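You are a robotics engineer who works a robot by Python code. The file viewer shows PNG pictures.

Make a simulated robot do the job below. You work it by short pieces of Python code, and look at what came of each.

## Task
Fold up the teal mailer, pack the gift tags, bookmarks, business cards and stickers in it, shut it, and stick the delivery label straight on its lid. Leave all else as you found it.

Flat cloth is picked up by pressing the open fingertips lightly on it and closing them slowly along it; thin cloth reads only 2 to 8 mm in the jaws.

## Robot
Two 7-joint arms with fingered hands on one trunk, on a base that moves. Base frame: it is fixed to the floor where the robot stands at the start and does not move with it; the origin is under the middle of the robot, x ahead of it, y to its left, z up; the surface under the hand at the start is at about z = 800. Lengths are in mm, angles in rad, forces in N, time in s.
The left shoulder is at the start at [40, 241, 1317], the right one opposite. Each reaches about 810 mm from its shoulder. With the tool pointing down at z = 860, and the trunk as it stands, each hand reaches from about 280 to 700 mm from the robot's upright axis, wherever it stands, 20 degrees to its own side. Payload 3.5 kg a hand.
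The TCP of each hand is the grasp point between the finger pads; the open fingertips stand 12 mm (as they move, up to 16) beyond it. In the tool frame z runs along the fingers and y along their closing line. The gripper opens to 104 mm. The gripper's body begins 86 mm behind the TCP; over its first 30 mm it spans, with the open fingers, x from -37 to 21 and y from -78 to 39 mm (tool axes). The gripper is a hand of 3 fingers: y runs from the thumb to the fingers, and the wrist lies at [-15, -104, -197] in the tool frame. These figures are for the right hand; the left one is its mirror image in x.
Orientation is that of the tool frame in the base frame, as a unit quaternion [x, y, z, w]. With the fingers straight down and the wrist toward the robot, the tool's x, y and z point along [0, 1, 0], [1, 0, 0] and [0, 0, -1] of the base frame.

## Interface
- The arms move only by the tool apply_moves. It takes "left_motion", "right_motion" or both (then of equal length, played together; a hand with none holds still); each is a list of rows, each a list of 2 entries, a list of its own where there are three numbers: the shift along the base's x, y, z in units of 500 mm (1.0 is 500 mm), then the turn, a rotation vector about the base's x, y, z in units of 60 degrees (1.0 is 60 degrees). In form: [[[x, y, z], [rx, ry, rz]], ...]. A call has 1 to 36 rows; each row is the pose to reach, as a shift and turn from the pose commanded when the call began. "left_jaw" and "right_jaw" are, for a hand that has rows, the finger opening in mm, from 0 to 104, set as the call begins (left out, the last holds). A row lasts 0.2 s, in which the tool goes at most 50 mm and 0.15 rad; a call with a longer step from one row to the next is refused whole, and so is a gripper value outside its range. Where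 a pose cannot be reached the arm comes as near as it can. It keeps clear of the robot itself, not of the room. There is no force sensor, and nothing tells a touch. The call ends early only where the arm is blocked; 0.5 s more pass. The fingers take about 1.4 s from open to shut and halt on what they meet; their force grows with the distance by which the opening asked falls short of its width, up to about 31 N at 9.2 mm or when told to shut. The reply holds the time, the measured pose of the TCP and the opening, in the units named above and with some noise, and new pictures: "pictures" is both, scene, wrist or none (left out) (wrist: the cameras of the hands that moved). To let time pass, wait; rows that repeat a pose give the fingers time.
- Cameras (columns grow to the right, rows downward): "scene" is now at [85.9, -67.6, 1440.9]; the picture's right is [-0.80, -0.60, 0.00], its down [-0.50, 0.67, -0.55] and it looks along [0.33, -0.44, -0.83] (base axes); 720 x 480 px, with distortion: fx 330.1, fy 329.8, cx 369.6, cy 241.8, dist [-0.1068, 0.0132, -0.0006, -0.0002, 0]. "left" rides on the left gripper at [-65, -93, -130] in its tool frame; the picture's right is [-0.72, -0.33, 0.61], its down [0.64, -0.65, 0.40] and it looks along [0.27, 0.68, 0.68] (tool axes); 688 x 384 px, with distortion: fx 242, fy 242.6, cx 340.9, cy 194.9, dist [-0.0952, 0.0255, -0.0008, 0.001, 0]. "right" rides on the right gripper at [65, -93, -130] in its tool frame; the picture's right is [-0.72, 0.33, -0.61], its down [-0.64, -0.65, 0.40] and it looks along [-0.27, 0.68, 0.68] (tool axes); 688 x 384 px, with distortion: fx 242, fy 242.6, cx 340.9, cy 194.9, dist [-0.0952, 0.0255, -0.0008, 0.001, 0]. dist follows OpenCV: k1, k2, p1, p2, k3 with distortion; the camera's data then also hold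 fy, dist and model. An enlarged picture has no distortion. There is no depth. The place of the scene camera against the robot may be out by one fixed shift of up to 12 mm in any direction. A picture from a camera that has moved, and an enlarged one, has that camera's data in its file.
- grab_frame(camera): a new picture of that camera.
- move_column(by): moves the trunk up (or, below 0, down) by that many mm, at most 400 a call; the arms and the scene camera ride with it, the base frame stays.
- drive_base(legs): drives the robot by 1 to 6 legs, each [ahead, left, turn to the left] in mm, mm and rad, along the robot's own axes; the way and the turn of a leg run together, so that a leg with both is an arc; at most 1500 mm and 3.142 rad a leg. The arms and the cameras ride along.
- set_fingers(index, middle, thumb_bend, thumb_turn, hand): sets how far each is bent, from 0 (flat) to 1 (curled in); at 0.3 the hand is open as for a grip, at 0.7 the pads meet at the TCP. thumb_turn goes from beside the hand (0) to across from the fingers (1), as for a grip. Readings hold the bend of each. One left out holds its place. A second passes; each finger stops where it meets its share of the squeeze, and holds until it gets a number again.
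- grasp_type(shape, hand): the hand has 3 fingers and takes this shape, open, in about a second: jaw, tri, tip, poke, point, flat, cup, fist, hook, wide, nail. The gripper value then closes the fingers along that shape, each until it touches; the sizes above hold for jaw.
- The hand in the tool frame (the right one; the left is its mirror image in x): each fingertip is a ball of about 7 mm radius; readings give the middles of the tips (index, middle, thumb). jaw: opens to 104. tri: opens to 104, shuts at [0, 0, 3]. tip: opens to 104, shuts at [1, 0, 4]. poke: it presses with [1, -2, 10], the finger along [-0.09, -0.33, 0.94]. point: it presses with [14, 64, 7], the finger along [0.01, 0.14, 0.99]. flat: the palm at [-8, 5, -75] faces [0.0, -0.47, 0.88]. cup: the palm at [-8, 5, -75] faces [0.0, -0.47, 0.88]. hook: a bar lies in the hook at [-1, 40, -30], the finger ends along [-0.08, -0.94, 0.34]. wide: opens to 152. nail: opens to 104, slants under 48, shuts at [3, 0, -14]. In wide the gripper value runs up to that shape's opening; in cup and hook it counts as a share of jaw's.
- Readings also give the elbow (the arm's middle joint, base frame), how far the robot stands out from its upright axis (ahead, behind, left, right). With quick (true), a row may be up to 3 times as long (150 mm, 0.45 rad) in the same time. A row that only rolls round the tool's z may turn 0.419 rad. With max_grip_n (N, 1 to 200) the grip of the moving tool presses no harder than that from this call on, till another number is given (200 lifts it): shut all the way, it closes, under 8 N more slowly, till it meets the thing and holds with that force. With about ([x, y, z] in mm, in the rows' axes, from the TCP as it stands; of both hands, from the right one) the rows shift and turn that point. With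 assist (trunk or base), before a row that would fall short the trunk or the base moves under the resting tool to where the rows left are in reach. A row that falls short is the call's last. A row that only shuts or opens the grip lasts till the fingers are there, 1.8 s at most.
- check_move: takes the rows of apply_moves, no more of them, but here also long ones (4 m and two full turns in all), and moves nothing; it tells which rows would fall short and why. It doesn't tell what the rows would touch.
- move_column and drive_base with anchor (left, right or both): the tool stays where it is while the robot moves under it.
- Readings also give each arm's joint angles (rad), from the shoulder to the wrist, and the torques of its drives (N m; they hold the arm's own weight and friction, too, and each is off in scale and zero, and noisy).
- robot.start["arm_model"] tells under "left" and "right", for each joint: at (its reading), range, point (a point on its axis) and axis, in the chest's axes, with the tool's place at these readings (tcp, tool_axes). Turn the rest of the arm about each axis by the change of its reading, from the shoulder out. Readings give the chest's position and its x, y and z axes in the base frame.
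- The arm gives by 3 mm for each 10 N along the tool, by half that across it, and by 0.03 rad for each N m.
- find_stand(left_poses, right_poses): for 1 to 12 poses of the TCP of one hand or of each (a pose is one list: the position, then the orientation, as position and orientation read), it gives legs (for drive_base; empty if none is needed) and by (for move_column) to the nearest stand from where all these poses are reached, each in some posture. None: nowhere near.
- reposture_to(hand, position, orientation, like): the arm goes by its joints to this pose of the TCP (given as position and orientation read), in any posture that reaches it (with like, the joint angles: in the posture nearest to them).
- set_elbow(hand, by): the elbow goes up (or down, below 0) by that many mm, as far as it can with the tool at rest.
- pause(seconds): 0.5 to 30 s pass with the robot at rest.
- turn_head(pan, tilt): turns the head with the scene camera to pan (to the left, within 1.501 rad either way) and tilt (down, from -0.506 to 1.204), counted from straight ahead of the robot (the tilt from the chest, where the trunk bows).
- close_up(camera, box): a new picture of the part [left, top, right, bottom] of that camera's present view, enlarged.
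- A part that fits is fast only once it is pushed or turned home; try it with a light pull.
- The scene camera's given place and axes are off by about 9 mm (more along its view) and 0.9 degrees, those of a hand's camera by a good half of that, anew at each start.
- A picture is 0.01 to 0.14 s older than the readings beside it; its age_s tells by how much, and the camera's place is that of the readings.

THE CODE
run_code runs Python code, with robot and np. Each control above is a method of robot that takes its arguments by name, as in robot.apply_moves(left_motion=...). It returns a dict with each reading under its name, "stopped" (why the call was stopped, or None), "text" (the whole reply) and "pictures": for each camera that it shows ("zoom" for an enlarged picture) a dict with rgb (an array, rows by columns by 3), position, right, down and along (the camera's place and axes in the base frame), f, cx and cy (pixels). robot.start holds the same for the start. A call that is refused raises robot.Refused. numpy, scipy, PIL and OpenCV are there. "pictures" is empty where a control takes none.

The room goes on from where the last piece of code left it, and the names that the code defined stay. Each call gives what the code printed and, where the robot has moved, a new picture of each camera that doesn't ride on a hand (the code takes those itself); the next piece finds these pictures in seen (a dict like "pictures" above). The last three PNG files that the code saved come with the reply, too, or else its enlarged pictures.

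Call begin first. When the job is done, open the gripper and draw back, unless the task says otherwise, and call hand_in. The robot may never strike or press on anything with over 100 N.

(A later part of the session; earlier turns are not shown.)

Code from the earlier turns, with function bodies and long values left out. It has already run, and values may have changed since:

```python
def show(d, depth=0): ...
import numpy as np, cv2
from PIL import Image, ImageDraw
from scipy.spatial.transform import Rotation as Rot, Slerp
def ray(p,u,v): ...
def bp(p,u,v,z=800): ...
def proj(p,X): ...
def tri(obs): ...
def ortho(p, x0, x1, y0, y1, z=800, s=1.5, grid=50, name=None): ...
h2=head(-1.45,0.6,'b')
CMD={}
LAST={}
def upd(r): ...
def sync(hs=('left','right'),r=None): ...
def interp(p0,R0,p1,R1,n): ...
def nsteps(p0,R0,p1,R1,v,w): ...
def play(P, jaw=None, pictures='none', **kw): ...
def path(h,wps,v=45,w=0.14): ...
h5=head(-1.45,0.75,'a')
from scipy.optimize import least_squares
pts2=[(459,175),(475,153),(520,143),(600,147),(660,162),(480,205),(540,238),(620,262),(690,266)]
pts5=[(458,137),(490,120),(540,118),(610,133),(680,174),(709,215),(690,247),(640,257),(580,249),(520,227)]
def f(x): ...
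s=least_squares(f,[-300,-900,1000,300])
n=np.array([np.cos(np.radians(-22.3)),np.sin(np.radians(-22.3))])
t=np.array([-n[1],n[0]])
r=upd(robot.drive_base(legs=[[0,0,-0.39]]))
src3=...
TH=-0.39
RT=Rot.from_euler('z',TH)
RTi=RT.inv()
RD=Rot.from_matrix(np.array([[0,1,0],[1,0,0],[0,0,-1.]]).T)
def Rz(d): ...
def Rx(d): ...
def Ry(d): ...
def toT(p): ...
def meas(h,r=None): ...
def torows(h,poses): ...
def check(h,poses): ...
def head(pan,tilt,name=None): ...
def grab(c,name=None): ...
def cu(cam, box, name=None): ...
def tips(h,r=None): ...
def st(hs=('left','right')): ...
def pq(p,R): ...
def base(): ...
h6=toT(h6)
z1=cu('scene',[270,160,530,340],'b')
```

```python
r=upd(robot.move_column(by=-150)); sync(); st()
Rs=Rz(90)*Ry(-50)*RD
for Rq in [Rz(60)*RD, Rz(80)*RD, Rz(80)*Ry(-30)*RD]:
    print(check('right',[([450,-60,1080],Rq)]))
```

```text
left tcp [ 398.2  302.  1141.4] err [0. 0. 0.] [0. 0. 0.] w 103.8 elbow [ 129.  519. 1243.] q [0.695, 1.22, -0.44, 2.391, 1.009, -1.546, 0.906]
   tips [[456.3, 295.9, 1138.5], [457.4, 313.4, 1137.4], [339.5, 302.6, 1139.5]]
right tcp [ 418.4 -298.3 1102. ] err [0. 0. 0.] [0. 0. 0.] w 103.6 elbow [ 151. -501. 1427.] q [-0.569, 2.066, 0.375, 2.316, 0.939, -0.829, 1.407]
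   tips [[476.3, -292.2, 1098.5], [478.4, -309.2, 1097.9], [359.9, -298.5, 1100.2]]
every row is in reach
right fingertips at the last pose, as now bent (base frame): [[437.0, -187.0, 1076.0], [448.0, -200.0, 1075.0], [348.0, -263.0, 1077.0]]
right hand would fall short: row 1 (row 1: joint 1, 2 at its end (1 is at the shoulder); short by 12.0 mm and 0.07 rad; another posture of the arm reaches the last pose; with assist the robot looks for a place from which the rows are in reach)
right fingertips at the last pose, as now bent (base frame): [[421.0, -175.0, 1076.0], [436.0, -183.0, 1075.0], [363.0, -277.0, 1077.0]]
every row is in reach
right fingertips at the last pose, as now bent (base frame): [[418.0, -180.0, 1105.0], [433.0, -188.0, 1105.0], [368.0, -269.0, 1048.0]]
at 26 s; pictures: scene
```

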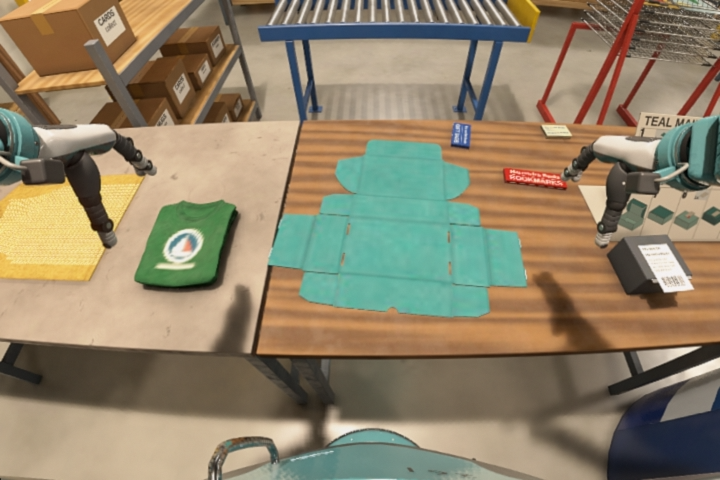

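```python
src4 = r'''
AM=robot.start['arm_model']
def chest(r=None):
    r=r or LAST
    A=np.array(r['chest axes']).T
    return RTi.apply(np.array(r['chest position'])), RTi*Rot.from_matrix(A)
def fk(h,q,ch=None,pts=False):
    m=AM[h]; R=np.eye(3); t=np.zeros(3); P=[]
    for i in range(7):
        a=np.array(m['axis'][i]); a/=np.linalg.norm(a); p=np.array(m['point'][i])
        P.append(R@p+t)
        Ri=cv2.Rodrigues(a*(q[i]-m['at'][i]))[0]
        t=R@(p-Ri@p)+t; R=R@Ri
    p=R@np.array(m['tcp'])+t; Rt=Rot.from_matrix(R@np.array(m['tool_axes']).T)
    cp,cR=ch or chest()
    if pts: return cp+cR.apply(p),cR*Rt,cp+cR.apply(np.array(P))
    return cp+cR.apply(p),cR*Rt
from scipy.optimize import least_squares
def ik(h,p,R,q0=None,ch=None,wq=0.5,margin=0.03):
    ch=ch or chest(); rg=np.array(AM[h]['range']); lo=rg[:,0]+margin; hi=rg[:,1]-margin
    q0=np.clip(np.array(LAST[h+'_joint angles'] if q0 is None else q0),lo+1e-4,hi-1e-4)
    def f(q):
        a,B=fk(h,q,ch); return np.r_[a-p,200*(B*R.inv()).as_rotvec(),wq*(q-q0)]
    s=least_squares(f,q0,bounds=(lo,hi),max_nfev=60)
    return s.x,float(np.linalg.norm(s.fun[:6]))
def shape(h,s):
    r=upd(robot.grasp_type(shape=s,hand=h)); return r
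def go(h,p=None,R=None,jaw=None,v=45,w=0.14,hold=0,**kw):
    P=path(h,[(p,R)],v,w); P+=[P[-1]]*hold
    return play({h:P},jaw=None if jaw is None else {h:jaw},**kw)
def go2(L,Rr,jaw=None,v=45,w=0.14,hold=0,**kw):
    T={}
    for h,(p,R) in (('left',L),('right',Rr)):
        T[h]=(CMD[h][0] if p is None else np.array(p,float), CMD[h][1] if R is None else R)
    n=max(nsteps(*CMD[h],*T[h],v,w) for h in T)
    return play({h:interp(*CMD[h],*T[h],n)+[T[h]]*hold for h in T},jaw=jaw,**kw)
def zoomat(cam,X,half,name=None,p=None):
    p=p or grab(cam); u,v=proj(p,X)[0]; H,W=p['rgb'].shape[:2]; hv=half*H/W
    u=min(max(u,half),W-half); v=min(max(v,hv),H-hv)
    return cu(cam,[u-half,v-hv,u+half,v+hv],name)
def tile(ps,name,cols=2):
    ims=[p['rgb'] if isinstance(p,dict) else np.array(p) for p in ps]
    H=max(i.shape[0] for i in ims); W=max(i.shape[1] for i in ims); rows=(len(ims)+cols-1)//cols
    O=np.zeros((H*rows,W*cols,3),np.uint8)
    for k,i in enumerate(ims): O[(k//cols)*H:(k//cols)*H+i.shape[0],(k%cols)*W:(k%cols)*W+i.shape[1]]=i
    Image.fromarray(O).save(name+'.png')
'''
open('lib4.py','w').write(src4); exec(src4)
for h in('left','right'):
    p,R=fk(h,LAST[h+'_joint angles']); print(p-meas(h)[0],(R*meas(h)[1].inv()).as_rotvec(degrees=True))
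go('right',[450,-60,1080],Rz(80)*Ry(-30)*RD); st(['right'])
ps=[]
ps.append(zoomat('scene',CMD['right'][0]+[0,-30,40],100))
r=shape('right','nail'); print(r['right_fingertips'],r['right_bend'],r['right_grip_width'])
for j in (48,25,0):
    r=go('right',jaw=j,hold=5); print(j,r['right_fingertips'],r['right_bend'],r['right_grip_width'])
    ps.append(zoomat('scene',CMD['right'][0]+[0,-10,15],60))
tile(ps,'a')
```

```text
[-0.566  0.345  1.214] [-0.036 -0.058  0.027]
[ 0.699 -0.405  0.441] [ 0.071  0.049 -0.18 ]
right tcp [ 452.2  -60.2 1079.6] err [ 2.2 -0.2 -0.4] [ 0.2 -0.1  0.1] w 103.6 elbow [ 290. -397. 1384.] q [-1.143, 2.536, 0.616, 1.778, 0.829, 0.525, 0.7]
   tips [[455.2, -8.1, 1105.7], [472.3, -9.0, 1106.1], [443.8, -109.1, 1048.6]]
[[0.4, 56.2, 2.8], [-8.7, -2.6, -42.1], [-0.1, -58.5, 1.8]] [0.31, 0.9, 0.3, 0.97] 100.5
48 [[0.1, 31.0, -14.6], [-8.7, -4.6, -46.2], [0.8, -31.7, -14.3]] [0.6, 0.93, 0.38, 1.0] 47.8
25 [[3.2, 19.9, -14.2], [-8.7, -4.6, -46.2], [2.0, -19.8, -14.4]] [0.71, 0.93, 0.5, 1.0] 24.6
0 [[4.6, 2.3, -13.8], [-9.4, -4.1, -55.9], [2.2, -5.7, -14.5]] [0.77, 0.99, 0.52, 1.0] 0.1
at 38 s; pictures: scene, a.png
```

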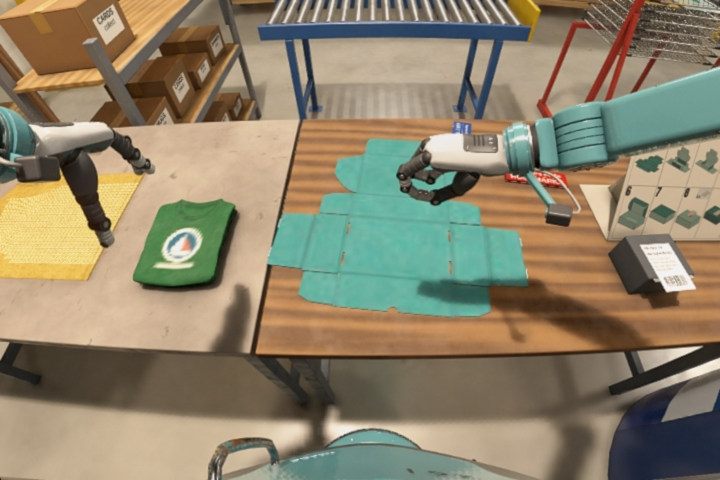

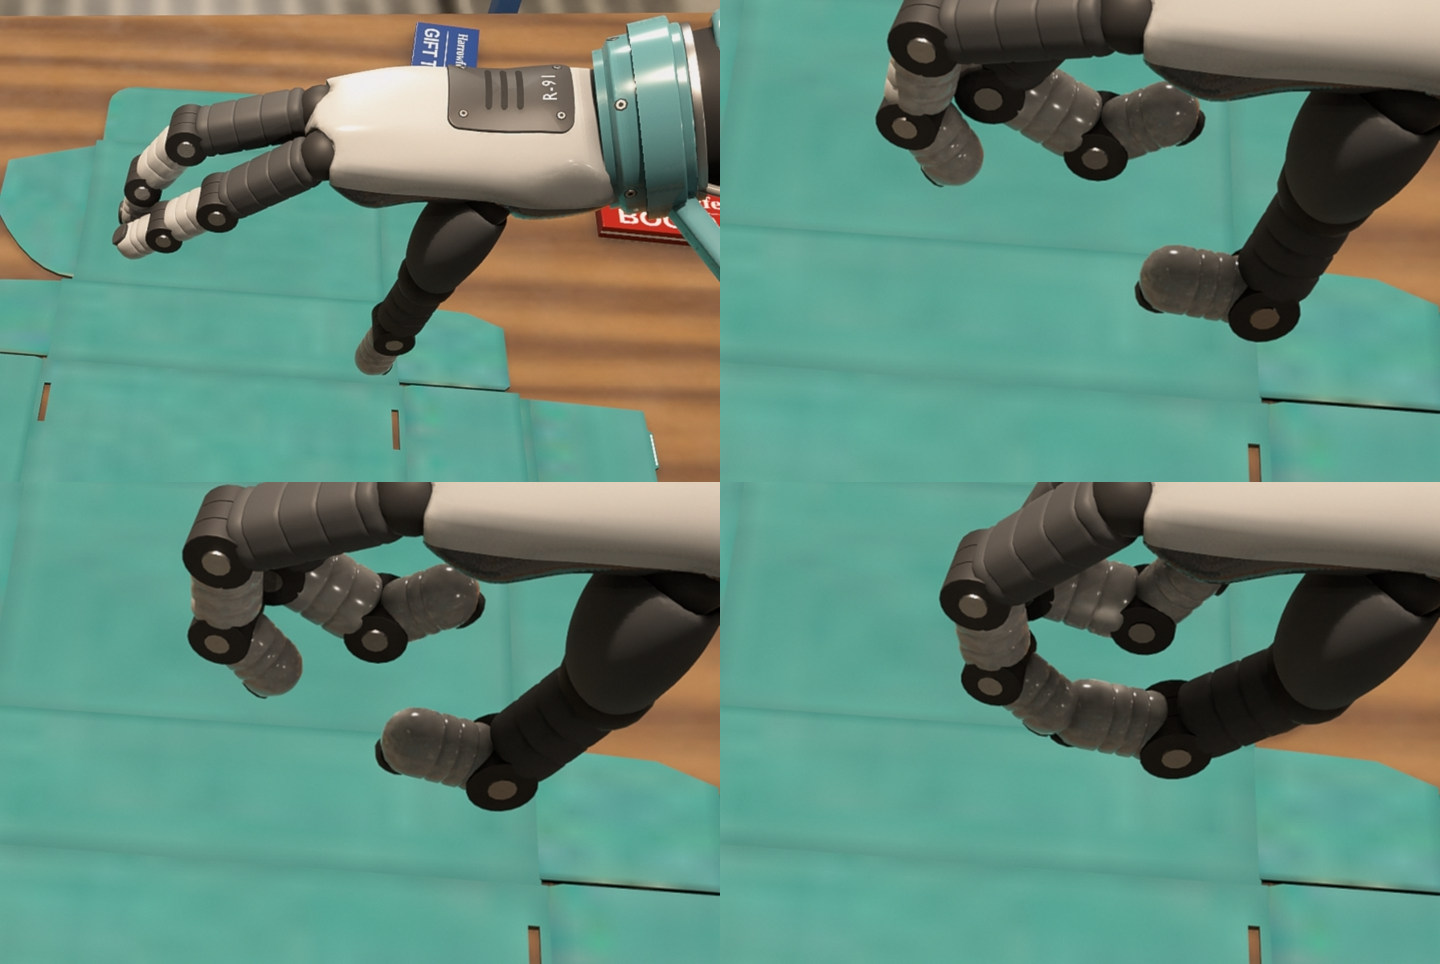

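```python
go('right',[420,-330,1080],RD,jaw=48); st(['right'])
s=grab('scene')
ps=[zoomat('scene',X,60,p=s) for X in ([470,140,800],[440,-270,800],[700,70,800],[690,-240,800])]
tile(ps,'a')
```

```text
right tcp [ 420.5 -329.4 1077.5] err [ 0.5  0.6 -2.5] [ 0.1 -0.1 -0.2] w 48.6 elbow [ 122. -525. 1366.] q [-0.724, 1.834, 0.531, 2.272, 0.913, -0.902, 1.189]
   tips [[451.6, -328.1, 1091.3], [416.3, -338.6, 1124.5], [389.3, -328.6, 1091.8]]
at 42 s; pictures: scene, a.png
```

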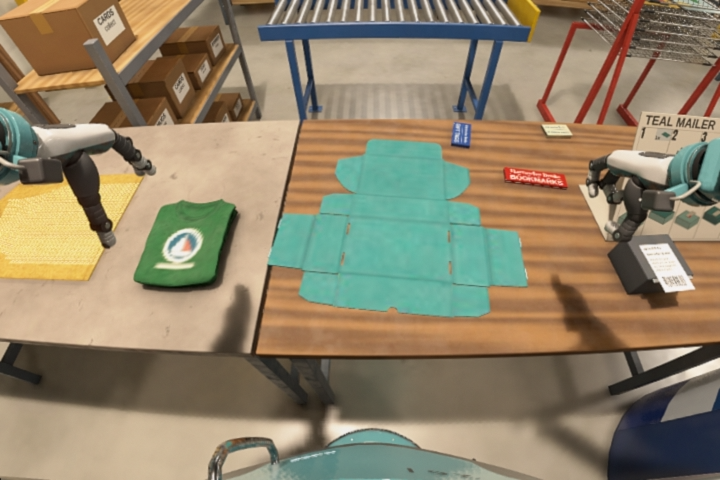

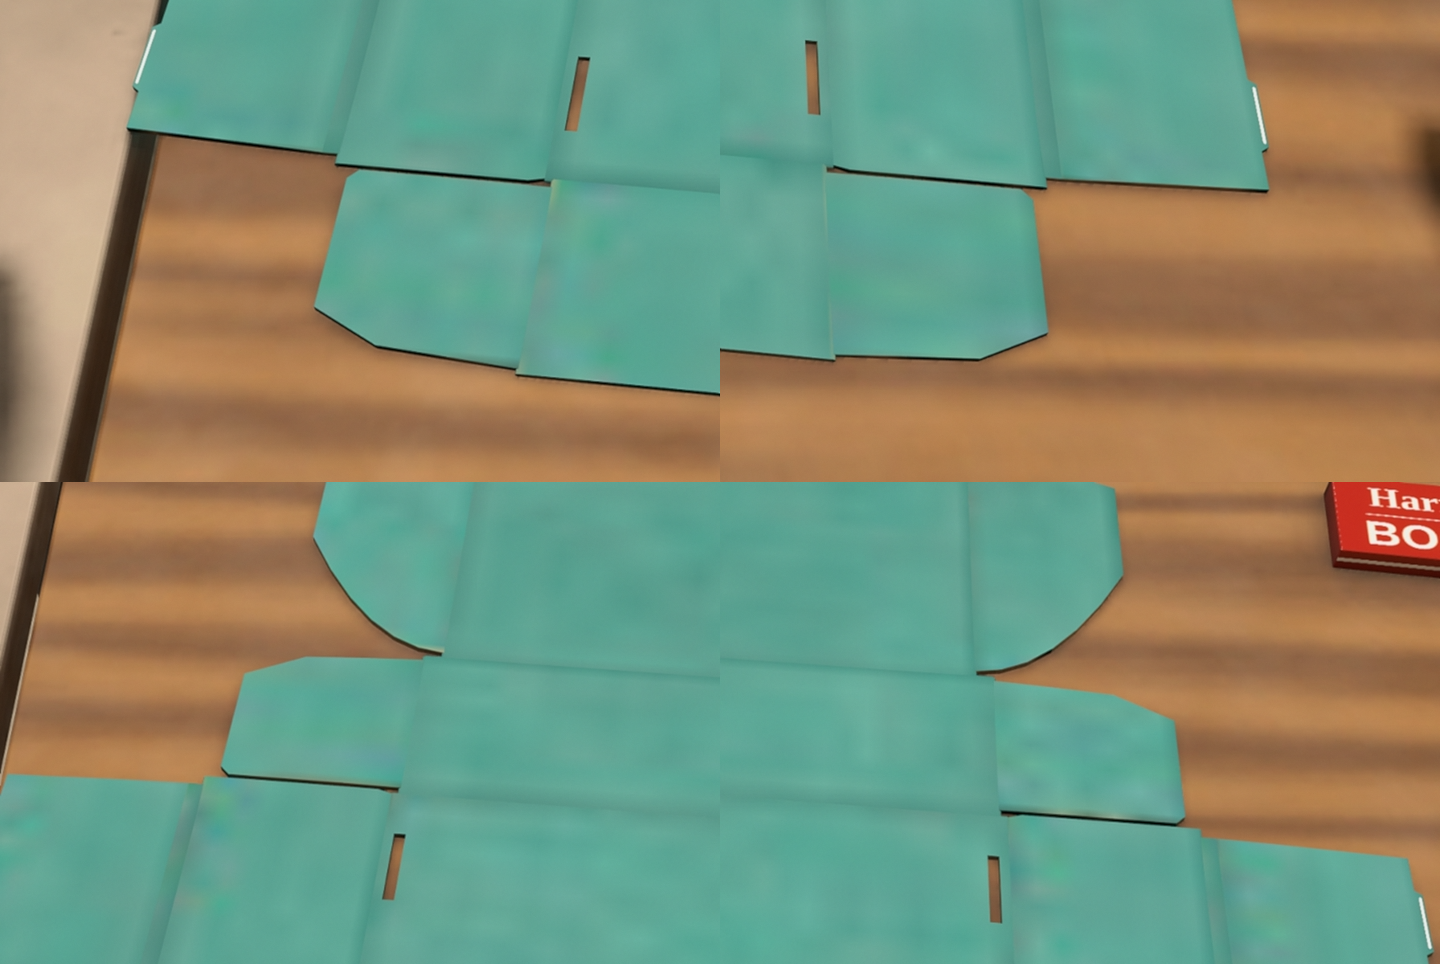

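```python
VS=[]
for pan,tilt in [(0.45,0.7),(-0.55,0.7),(-0.3,1.1),(0.3,1.1),(0,0.95)]:
    head(pan,tilt); VS.append(grab('scene'))
shape('right','nail'); go('right',jaw=0,hold=3)
for p,R in [([430,-280,960],RD),([480,-260,900],Rz(35)*RD),([560,-280,930],Rz(60)*RD),([600,-200,1000],Rz(20)*Ry(15)*RD),([450,-150,930],Rz(10)*RD),([500,-330,1000],Rz(-25)*RD)]:
    r=go('right',p,R,hold=1); st(['right']); VS.append(grab('right'))
go('right',[420,-330,1080],RD)
tile(VS[5:],'a')
```

```text
right tcp [ 431.6 -281.1  958.9] err [ 1.6 -1.1 -1.1] [-0.  -0.  -0.2] w 0.0 elbow [ 243. -463. 1365.] q [-1.162, 2.278, 0.463, 2.124, 0.337, -0.778, 1.972]
   tips [[435.0, -277.0, 972.1], [429.4, -289.3, 1017.2], [425.3, -278.7, 973.3]]
right tcp [ 457.6 -269.6  926.1] err [-22.4  -9.6  26.1] [ -0.    0.4 -16.1] w 0.0 elbow [ 290. -400. 1382.] q [-1.178, 2.564, 0.22, 1.876, -0.227, -0.433, 2.47]
   tips [[459.5, -264.6, 939.3], [458.5, -278.1, 984.4], [450.9, -269.4, 940.5]]
right tcp [ 500.9 -282.   944.2] err [-59.1  -2.   14.2] [ -0.1  -0.1 -27.8] w 0.0 elbow [ 285. -412. 1378.] q [-1.18, 2.51, 0.29, 1.656, -0.96, -0.126, 2.964]
   tips [[501.6, -276.7, 957.4], [503.4, -290.0, 1002.5], [494.3, -283.3, 958.6]]
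right tcp [ 503.7 -278.2  948.3] err [-96.3 -78.2 -51.7] [  6.3 -12.8  10.2] w 0.0 elbow [ 287. -401. 1385.] q [-1.162, 2.55, 0.265, 1.656, -0.904, -0.131, 2.983]
   tips [[504.7, -272.9, 961.5], [506.7, -286.3, 1006.6], [497.2, -279.3, 962.8]]
right tcp [ 473.5 -268.   935.9] err [  23.5 -118.     5.9] [-0.1 -2.2 18.3] w 0.0 elbow [ 289. -398. 1381.] q [-1.157, 2.562, 0.199, 1.822, -0.565, -0.356, 2.658]
   tips [[474.1, -262.8, 949.1], [473.3, -276.5, 994.2], [466.3, -268.9, 950.0]]
right tcp [ 523.1 -448.1 1008. ] err [  23.1 -118.1    8. ] [-0.9 -1.9 18.4] w 0.0 elbow [ 244. -439. 1426.] q [-0.915, 2.419, -0.003, 1.623, 0.037, -0.159, 2.47]
   tips [[526.5, -444.2, 1021.3], [518.0, -455.3, 1066.2], [516.7, -444.8, 1022.2]]
at 64 s; pictures: scene, a.png
```

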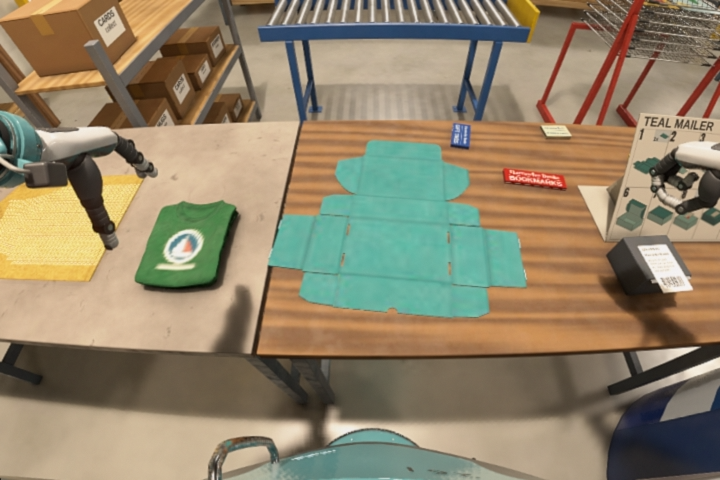

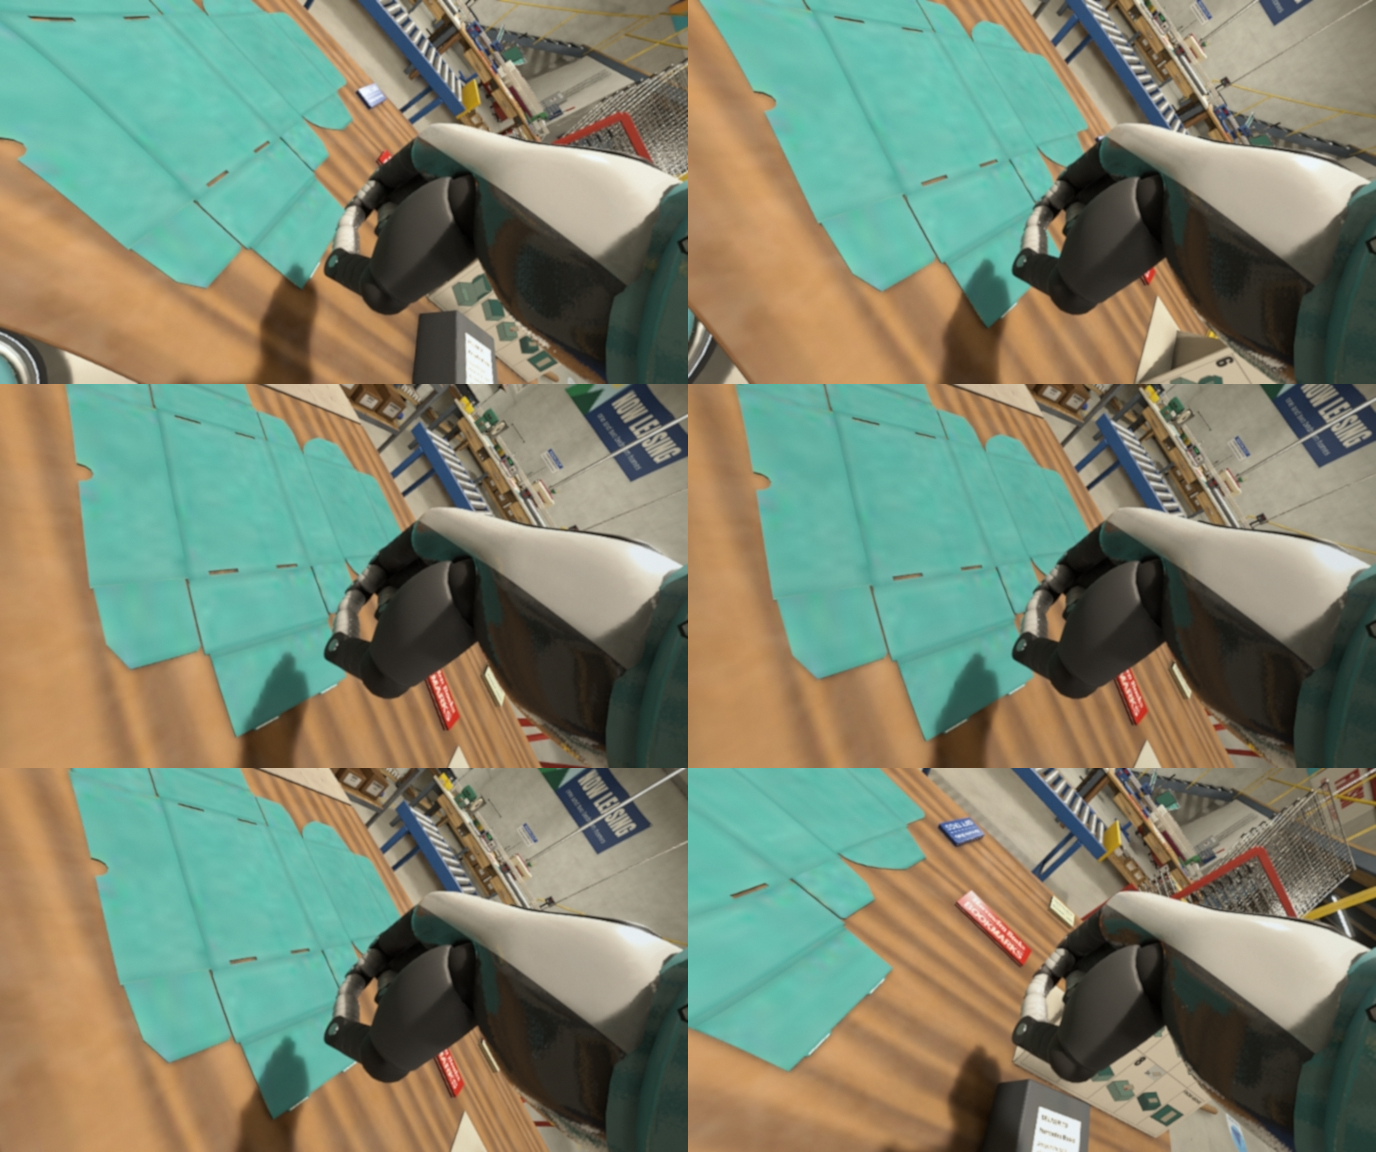

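```python
shape('left','nail'); go('left',jaw=0,hold=3)
for p,R in [([430,180,960],RD),([480,150,900],Rz(-35)*RD),([560,170,930],Rz(-60)*RD),([600,90,1000],Rz(-20)*Ry(15)*RD),([450,50,930],Rz(-10)*RD),([500,220,1000],Rz(25)*RD)]:
    r=go('left',p,R,hold=1); st(['left']); VS.append(grab('left'))
go('left',[420,300,1080],RD)
tile(VS[11:],'a')
```

```text
left tcp [432.5 181.1 958.9] err [ 2.5  1.1 -1.1] [0.1 0.1 0.2] w 0.1 elbow [ 168.  421. 1115.] q [0.531, 0.712, -0.874, 2.122, 0.29, -1.449, 1.004]
   tips [[434.7, 176.5, 973.2], [430.9, 190.1, 1016.4], [427.3, 179.3, 973.7]]
left tcp [481.2 151.2 900.1] err [1.2 1.2 0.1] [-0.1  0.1 -0.1] w 0.1 elbow [ 202.  415. 1131.] q [0.707, 0.682, -1.049, 1.677, 0.726, -0.88, 0.279]
   tips [[480.3, 146.2, 914.4], [485.0, 159.6, 957.6], [475.9, 152.7, 914.9]]
left tcp [561.2 170.8 929.8] err [ 1.2  0.8 -0.2] [-0.2 -0.2 -0.1] w 0.1 elbow [ 266.  373. 1171.] q [0.984, 0.534, -1.058, 1.122, 1.44, -0.942, -0.733]
   tips [[558.3, 166.6, 944.1], [568.0, 176.9, 987.3], [557.0, 174.4, 944.6]]
left tcp [601.2  91.4 998.2] err [ 1.2  1.4 -1.8] [0.1 0.2 0.1] w 0.1 elbow [ 324.  269. 1223.] q [1.257, 0.187, -1.18, 0.916, 0.976, -1.229, 0.323]
   tips [[605.1, 85.1, 1011.4], [616.9, 95.3, 1054.1], [599.5, 90.1, 1013.8]]
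left tcp [451.7  51.2 930. ] err [ 1.7  1.2 -0. ] [-0.1 -0.1 -0. ] w 0.1 elbow [ 256.  346. 1139.] q [0.904, 0.452, -1.374, 1.834, 0.321, -1.332, 1.199]
   tips [[453.0, 46.3, 944.3], [451.5, 60.4, 987.5], [446.2, 50.3, 944.8]]
left tcp [501.2 217.9 998.4] err [ 1.2 -2.1 -1.6] [-0.4 -0.1  0.2] w 0.1 elbow [ 236.  415. 1175.] q [0.937, 0.703, -1.119, 1.895, 0.436, -1.609, 1.426]
   tips [[505.1, 214.8, 1012.7], [495.7, 225.7, 1055.8], [497.2, 214.2, 1013.2]]
at 85 s; pictures: scene, a.png
```

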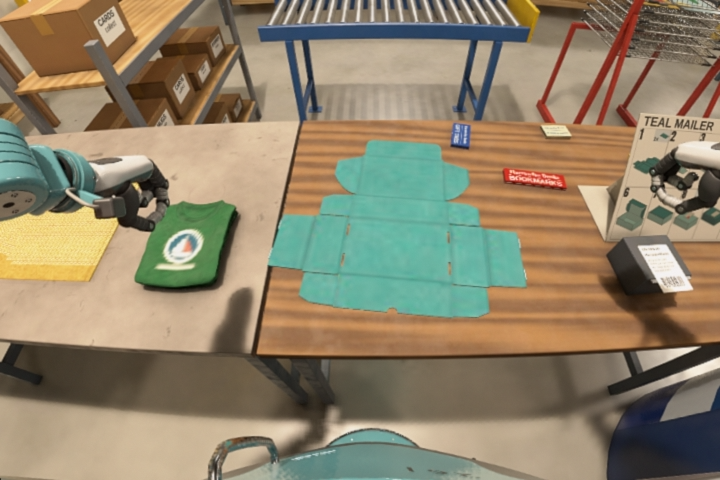

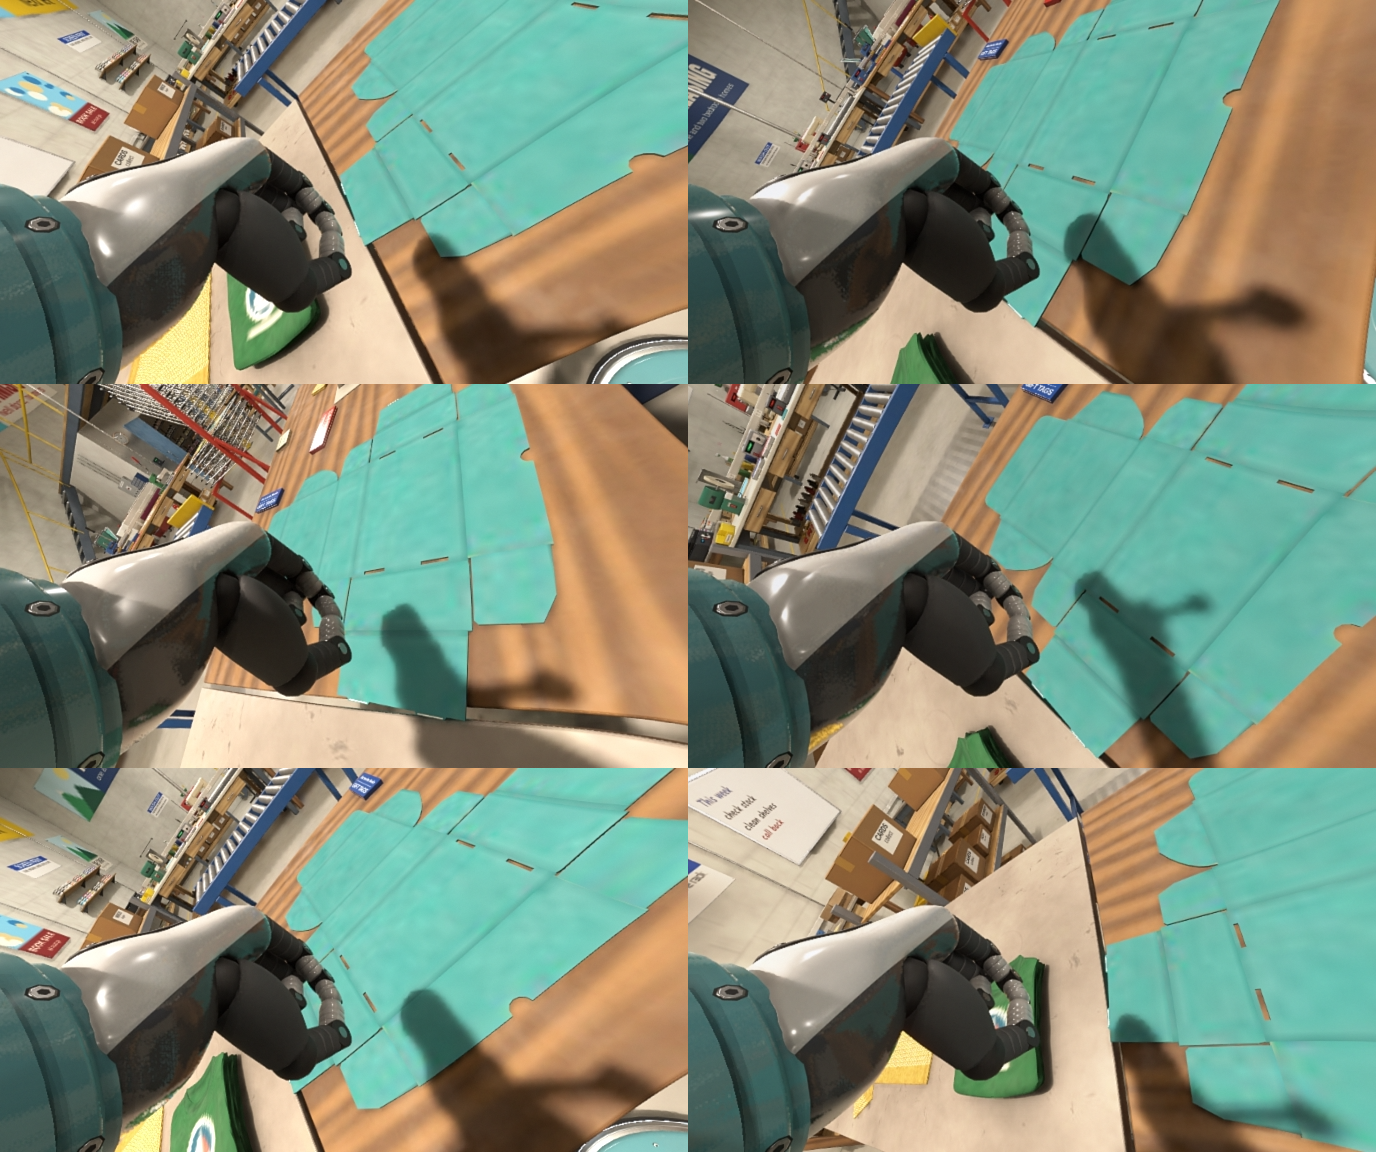

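```python
src5 = r'''
class Short(Exception): pass
def play(P,jaw=None,pictures='none',chk=True,tol=12,**kw):
    n=len(next(iter(P.values()))); r=None; i=0
    while i<n:
        j=min(n,i+36)
        for h in P:
            for k in range(i,j):
                if (P[h][k][1]*CMD[h][1].inv()).magnitude()>2.9: j=max(i+1,k); break
        a={h+'_motion':torows(h,P[h][i:j]) for h in P}
        if chk:
            t=robot.check_move(**a)['text']
            if 'fall short' in t: raise Short('not moved: '+t.split('\n')[0]+' | '+' '.join(l for l in t.split('\n')[1:] if 'short' in l))
        if jaw and i==0:
            for h in jaw: a[h+'_jaw']=float(jaw[h])
        if j==n and pictures!='none': a['pictures']=pictures
        r=upd(robot.apply_moves(**a,**kw))
        odd=[l for l in r['text'].split('\n') if any(w in l for w in('short','block','stopp','bump','slip'))]
        if r['stopped'] or odd:
            sync(list(P)); raise Short('after move: '+str(r['stopped'])+' '+' '.join(odd))
        for h in P:
            CMD[h]=P[h][j-1]
            e=np.linalg.norm(meas(h)[0]-CMD[h][0])
            if e>tol: raise Short('%s off by %.1f'%(h,e))
        i=j
    return r
def repost(h,p,R,like=None):
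    a,b=pq(p,R); kw={} if like is None else {'like':list(map(float,like))}
    r=upd(robot.reposture_to(hand=h,position=a,orientation=b,**kw)); CMD[h]=(np.array(p,float),R)
    if r['stopped'] or np.linalg.norm(meas(h)[0]-CMD[h][0])>6: print('repost:',r['stopped']); sync([h])
    return r
'''
open('lib5.py','w').write(src5); exec(src5)
sync(); st()
q,e=ik('right',np.array([420,-300,1080.]),RD,LAST['left_joint angles']); print(q,e)
```

```text
left tcp [ 421.2  300.2 1079.4] err [0. 0. 0.] [0. 0. 0.] w 0.1 elbow [ 131.  524. 1266.] q [0.939, 1.292, -0.984, 2.302, 0.843, -1.258, 1.018]
   tips [[423.3, 295.5, 1093.7], [419.3, 309.1, 1136.9], [415.9, 298.4, 1094.2]]
right tcp [ 442.9 -447.4 1085. ] err [0. 0. 0.] [0. 0. 0.] w 0.0 elbow [ 131. -491. 1464.] q [-0.349, 2.187, -0.276, 1.843, -0.234, 0.18, 2.155]
   tips [[444.3, -442.5, 1098.3], [441.3, -455.9, 1143.3], [435.6, -447.1, 1099.2]]
[ 0.94   1.3   -0.982  2.302  0.854 -1.26   1.019] 2.587758409235698e-05
at 85 s; pictures: none, as the robot has not moved
```

```python
go('right',[430,-300,1130],RD); st(['right'])
q,e=ik('right',np.array([430,-270,1130.]),RD,[0.94,0.9,-0.8,2.2,0.7,-1.5,0.9]); print(q,e)
repost('right',[430,-270,1130],RD,q); st(['right'])
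```

```text
right tcp [ 427.7 -298.7 1131.5] err [-2.3  1.3  1.5] [-0.1  0.1  0.2] w 0.0 elbow [ 163. -406. 1539.] q [-0.354, 2.559, 0.012, 2.288, 0.831, -0.391, 1.833]
   tips [[431.1, -294.6, 1144.7], [425.6, -306.8, 1189.8], [421.4, -296.3, 1145.9]]
[ 0.897  1.099 -0.713  2.306  0.91  -1.557  0.96 ] 0.0005546597271819297
right tcp [ 429.1 -271.  1129.4] err [-0.9 -1.  -0.6] [-0.1 -0.1 -0.2] w 0.0 elbow [ 175. -497. 1230.] q [0.892, 1.086, -0.688, 2.306, 0.911, -1.58, 0.955]
   tips [[432.5, -266.9, 1142.6], [426.7, -279.2, 1187.7], [422.7, -268.6, 1143.8]]
at 92 s; pictures: scene
```

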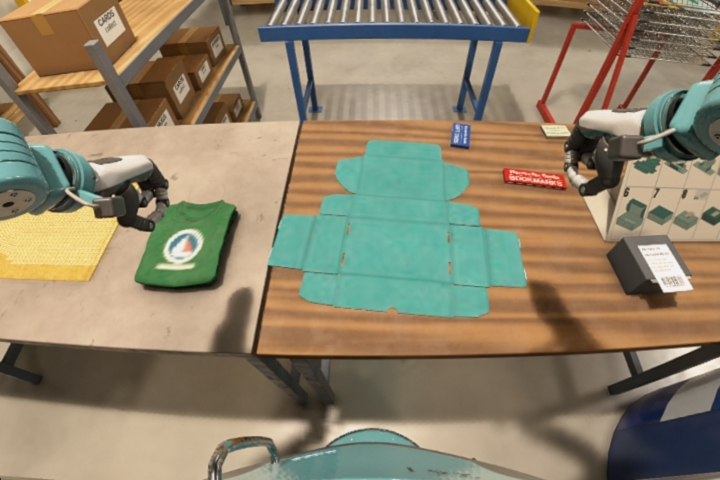

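```python
for p,R in [([480,-260,900],Rz(35)*RD),([560,-280,930],Rz(60)*RD),([600,-200,1000],Rz(20)*Ry(15)*RD),([450,-150,930],Rz(10)*RD)]:
    r=go('right',p,R,hold=1); VS.append(grab('right'))
go('right',[430,-300,1100],RD); st(['right'])
s=grab('scene'); REF=cu('scene',[255,130,545,325])
ortho(REF,370,1000,-400,270,s=1.7,name='a',z=802)
```

```text
right tcp [ 427.4 -299.2 1101.1] err [-2.6  0.8  1.1] [-0.  -0.  -0.1] w 0.0 elbow [ 137. -526. 1273.] q [0.995, 1.288, -0.96, 2.286, 0.918, -1.302, 0.986]
   tips [[430.8, -295.1, 1114.3], [425.2, -307.4, 1159.4], [421.1, -296.7, 1115.5]]
at 104 s; pictures: scene, a.png
```

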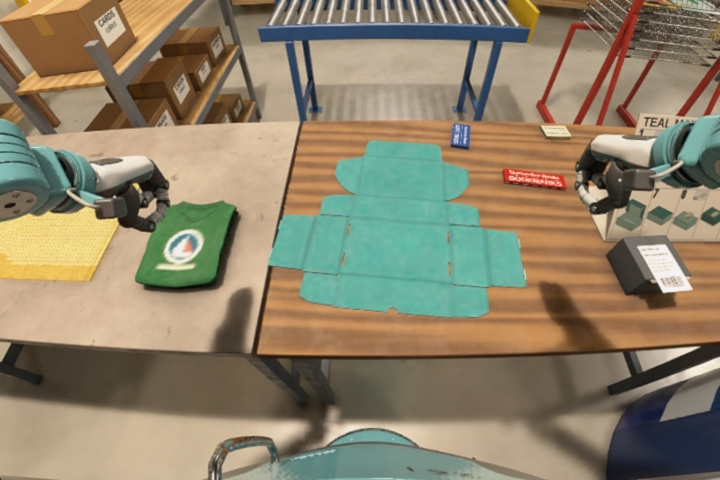

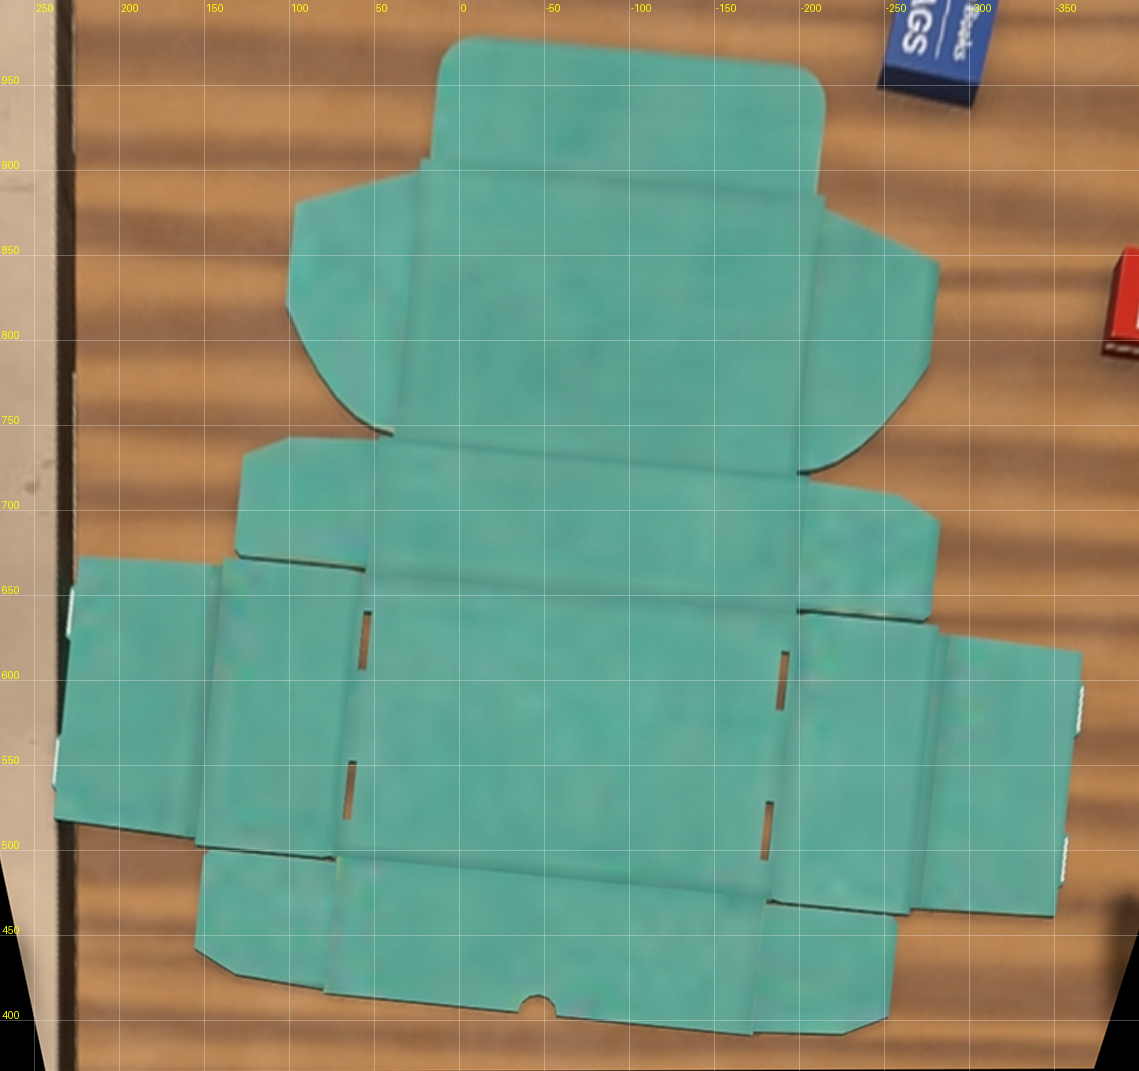

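```python
def px2T(c,r,x1=1000,y1=270,s=1.7): return np.array([x1-r/s,y1-c/s])
F=[px2T(*a) for a in [(365,641),(349,790),(783,681),(767,831),(538,1003),(196,948),(888,1018),(1054,916),(1082,653),(938,263),(296,204),(243,455),(940,521),(200,848),(905,915),(420,168),(824,205),(385,436),(805,475),(232,556),(935,626)]]
def patch(p,c,half,z=802,s=2):
    n=int(2*half*s); g=(np.arange(n)+.5)/s-half
    XX,YY=np.meshgrid(c[0]+g,c[1]+g,indexing='ij')
    P=np.stack([XX.ravel(),YY.ravel(),np.full(XX.size,z)],1)
    if ((P-p['position'])@p['along']).min()<30: return None
    uv=proj(p,P).astype(np.float32)
    im=cv2.remap(p['rgb'],uv[:,0].reshape(n,n),uv[:,1].reshape(n,n),cv2.INTER_LINEAR).astype(np.float32)
    return cv2.GaussianBlur((im[...,1]-im[...,0]+0*im[...,2]),(0,0),1.5)
def corr(p,x):
    q=dict(p); A=np.array([p['right'],p['down'],p['along']]).T
    q['position']=p['position']+A@x[:3]+(x[6:9] if len(x)>6 else 0); B=A@Rot.from_rotvec(x[3:6]/1000).as_matrix()
    q['right'],q['down'],q['along']=B.T; return q
CAL={'scene':np.zeros(9),'left':np.zeros(6),'right':np.zeros(6)}
z0=802.
def run(search):
    global z0
    obs=[]; ref=corr(REF,CAL['scene'])
    C=[bp(ref,*proj(REF,[f[0],f[1],802])[0],z0)[:2] for f in F]
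    for vi,p0 in enumerate(VS):
        p=corr(p0,CAL[p0['cam']])
        for fi,c in enumerate(C):
            u,v=proj(p,[c[0],c[1],z0])[0]; H,W=p['rgb'].shape[:2]
            d=np.array([c[0],c[1],z0])-p['position']
            if not(15<u<W-15 and 15<v<H-15) or -d[2]/np.linalg.norm(d)<0.5: continue
            t=patch(ref,c,22,z0); im=patch(p,c,22+search,z0)
            if im is None: continue
            m=cv2.matchTemplate(im,t,cv2.TM_CCOEFF_NORMED); i,j=np.unravel_index(m.argmax(),m.shape)
            if m.max()<0.88 or i in(0,m.shape[0]-1) or j in (0,m.shape[1]-1): continue
            di=(m[i+1,j]-m[i-1,j])/(2*(2*m[i,j]-m[i+1,j]-m[i-1,j])); dj=(m[i,j+1]-m[i,j-1])/(2*(2*m[i,j]-m[i,j+1]-m[i,j-1]))
            X=[c[0]+(i+di)/2-search,c[1]+(j+dj)/2-search,z0]
            obs.append((vi,fi,proj(p,X)[0]))
    def f(x):
        cal={'scene':x[:9],'left':x[9:15],'right':x[15:21]}; P=np.c_[x[22:].reshape(-1,2),np.full(len(C),x[21])]
        ps=[corr(p,cal[p['cam']]) for p in VS]; UV=[proj(p,P) for p in ps]
        res=[UV[vi][fi]-uv for vi,fi,uv in obs]
        return np.r_[np.concatenate(res),x[:3]/12,x[3:6]/20,x[6:9]/12,x[9:12]/7,x[12:15]/12,x[15:18]/7,x[18:21]/12,(x[22:]-np.ravel(C))/100]
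    x0=np.r_[CAL['scene'],CAL['left'],CAL['right'],z0,np.ravel(C)]
    s=least_squares(f,x0,loss='soft_l1'); x=s.x
    CAL.update(scene=x[:9],left=x[9:15],right=x[15:21]); z0=x[21]
    res=s.fun[:2*len(obs)].reshape(-1,2)
    print(len(obs),'rms',np.sqrt((res**2).mean()),CAL,z0)
    print([(VS[v]['cam'][0],sum(o[0]==v for o in obs),round(float(np.sqrt((res[[o[0]==v for o in obs]]**2).mean())),2)) for v in range(len(VS)) if any(o[0]==v for o in obs)])
    return x[22:].reshape(-1,2)
run(20); PF=run(8)
```

```text
259 rms 0.864928844999088 {'scene': array([ 1.205, -2.545, 13.682, -7.823, -2.871, 12.333, -2.325, -4.072, -8.956]), 'left': array([ 2.501, -1.458,  0.75 , -9.236,  4.101,  3.891]), 'right': array([-0.522,  3.489,  8.623, -8.366, -4.48 , -4.802])} 800.3685127391506
[('s', 19, 0.14), ('s', 21, 0.15), ('s', 21, 0.15), ('s', 21, 0.15), ('s', 21, 0.14), ('r', 12, 0.99), ('r', 10, 0.87), ('r', 11, 1.33), ('r', 12, 0.91), ('r', 10, 3.24), ('r', 8, 0.8), ('l', 8, 0.32), ('l', 7, 0.41), ('l', 6, 0.56), ('l', 13, 0.37), ('l', 11, 0.55), ('l', 9, 0.47), ('r', 7, 0.59), ('r', 8, 1.04), ('r', 15, 0.75), ('r', 9, 0.47)]
259 rms 0.5714112102944208 {'scene': array([ 1.171, -2.327, 13.588, -7.494, -2.91 , 12.283, -2.222, -4.053, -8.806]), 'left': array([ 2.538, -1.398,  0.588, -9.001,  3.457,  3.692]), 'right': array([-0.939,  3.537,  8.557, -7.208, -2.595, -5.684])} 800.4819096057965
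[('s', 19, 0.13), ('s', 21, 0.14), ('s', 21, 0.15), ('s', 21, 0.12), ('s', 21, 0.13), ('r', 11, 0.89), ('r', 10, 0.9), ('r', 12, 1.36), ('r', 12, 0.89), ('r', 9, 0.42), ('r', 8, 0.63), ('l', 8, 0.31), ('l', 7, 0.38), ('l', 6, 0.54), ('l', 13, 0.32), ('l', 12, 0.57), ('l', 9, 0.48), ('r', 7, 0.53), ('r', 8, 0.99), ('r', 14, 0.65), ('r', 10, 0.55)]
at 104 s; pictures: none, as the robot has not moved
```

```python
src6 = r'''
def corr(p,x):
    q=dict(p); A=np.array([p['right'],p['down'],p['along']]).T
    sh=Rz(base()[1]).apply(x[6:9]) if len(x)>6 else 0
    q['position']=p['position']+A@x[:3]+sh; B=A@Rot.from_rotvec(np.array(x[3:6])/1000).as_matrix()
    q['right'],q['down'],q['along']=B.T; return q
CAL=%s
def grab(c,name=None):
    p=robot.grab_frame(camera=c)['pictures'][c]
    if name: Image.fromarray(p['rgb']).save(name+'.png')
    p=toT(p); p['cam']=c; return corr(p,CAL[c])
def cu(cam, box, name=None):
    p=robot.close_up(camera=cam, box=[int(b) for b in box])['pictures']['zoom']
    if name: Image.fromarray(p['rgb']).save(name+'.png')
    p=toT(p); p['cam']=cam; return corr(p,CAL[cam])
''' % ('{'+','.join("'%s':np.array(%s)"%(k,np.round(v,3).tolist()) for k,v in CAL.items())+'}')
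open('lib6.py','w').write(src6); exec(src6)
c0=PF[:4].mean(0); d=(PF[0]+PF[1]-PF[2]-PF[3])/2; a0=np.degrees(np.arctan2(-d[0],d[1])); print(c0,a0,np.linalg.norm(d))
print(np.round(Rz(-a0).apply(np.c_[PF-c0,np.zeros(len(PF))])[:,:2],1).tolist())
def inframe(p,c,a):
    q=dict(p); R=Rz(-a)
    q['position']=R.apply(p['position']-[c[0],c[1],0])
    for k in('right','down','along'): q[k]=R.apply(p[k])
    return q
zA=cu('scene',[255,200,415,325]); zB=cu('scene',[300,130,480,250])
ortho(inframe(zA,c0,a0),-175,175,-20,310,z=z0,s=3,grid=20,name='a')
ortho(inframe(zB,c0,a0),70,420,-20,220,z=z0,s=3,grid=20,name='b')
```

```text
[556.112 -62.725] -6.401912954664351 239.30601491331876
[[42.4, 119.4], [-42.4, 119.9], [42.6, -119.6], [-42.6, -119.7], [-152.2, 0.1], [-139.8, 197.5], [-141.2, -199.4], [-74.5, -286.5], [74.5, -286.3], [285.1, -181.4], [284.3, 183.9], [140.6, 199.4], [140.9, -197.8], [-83.6, 201.2], [-82.2, -202.7], [311.4, 116.0], [311.6, -114.2], [159.0, 118.5], [159.6, -118.0], [83.1, 199.9], [81.7, -201.9]]
at 106 s; pictures: a.png, b.png
```

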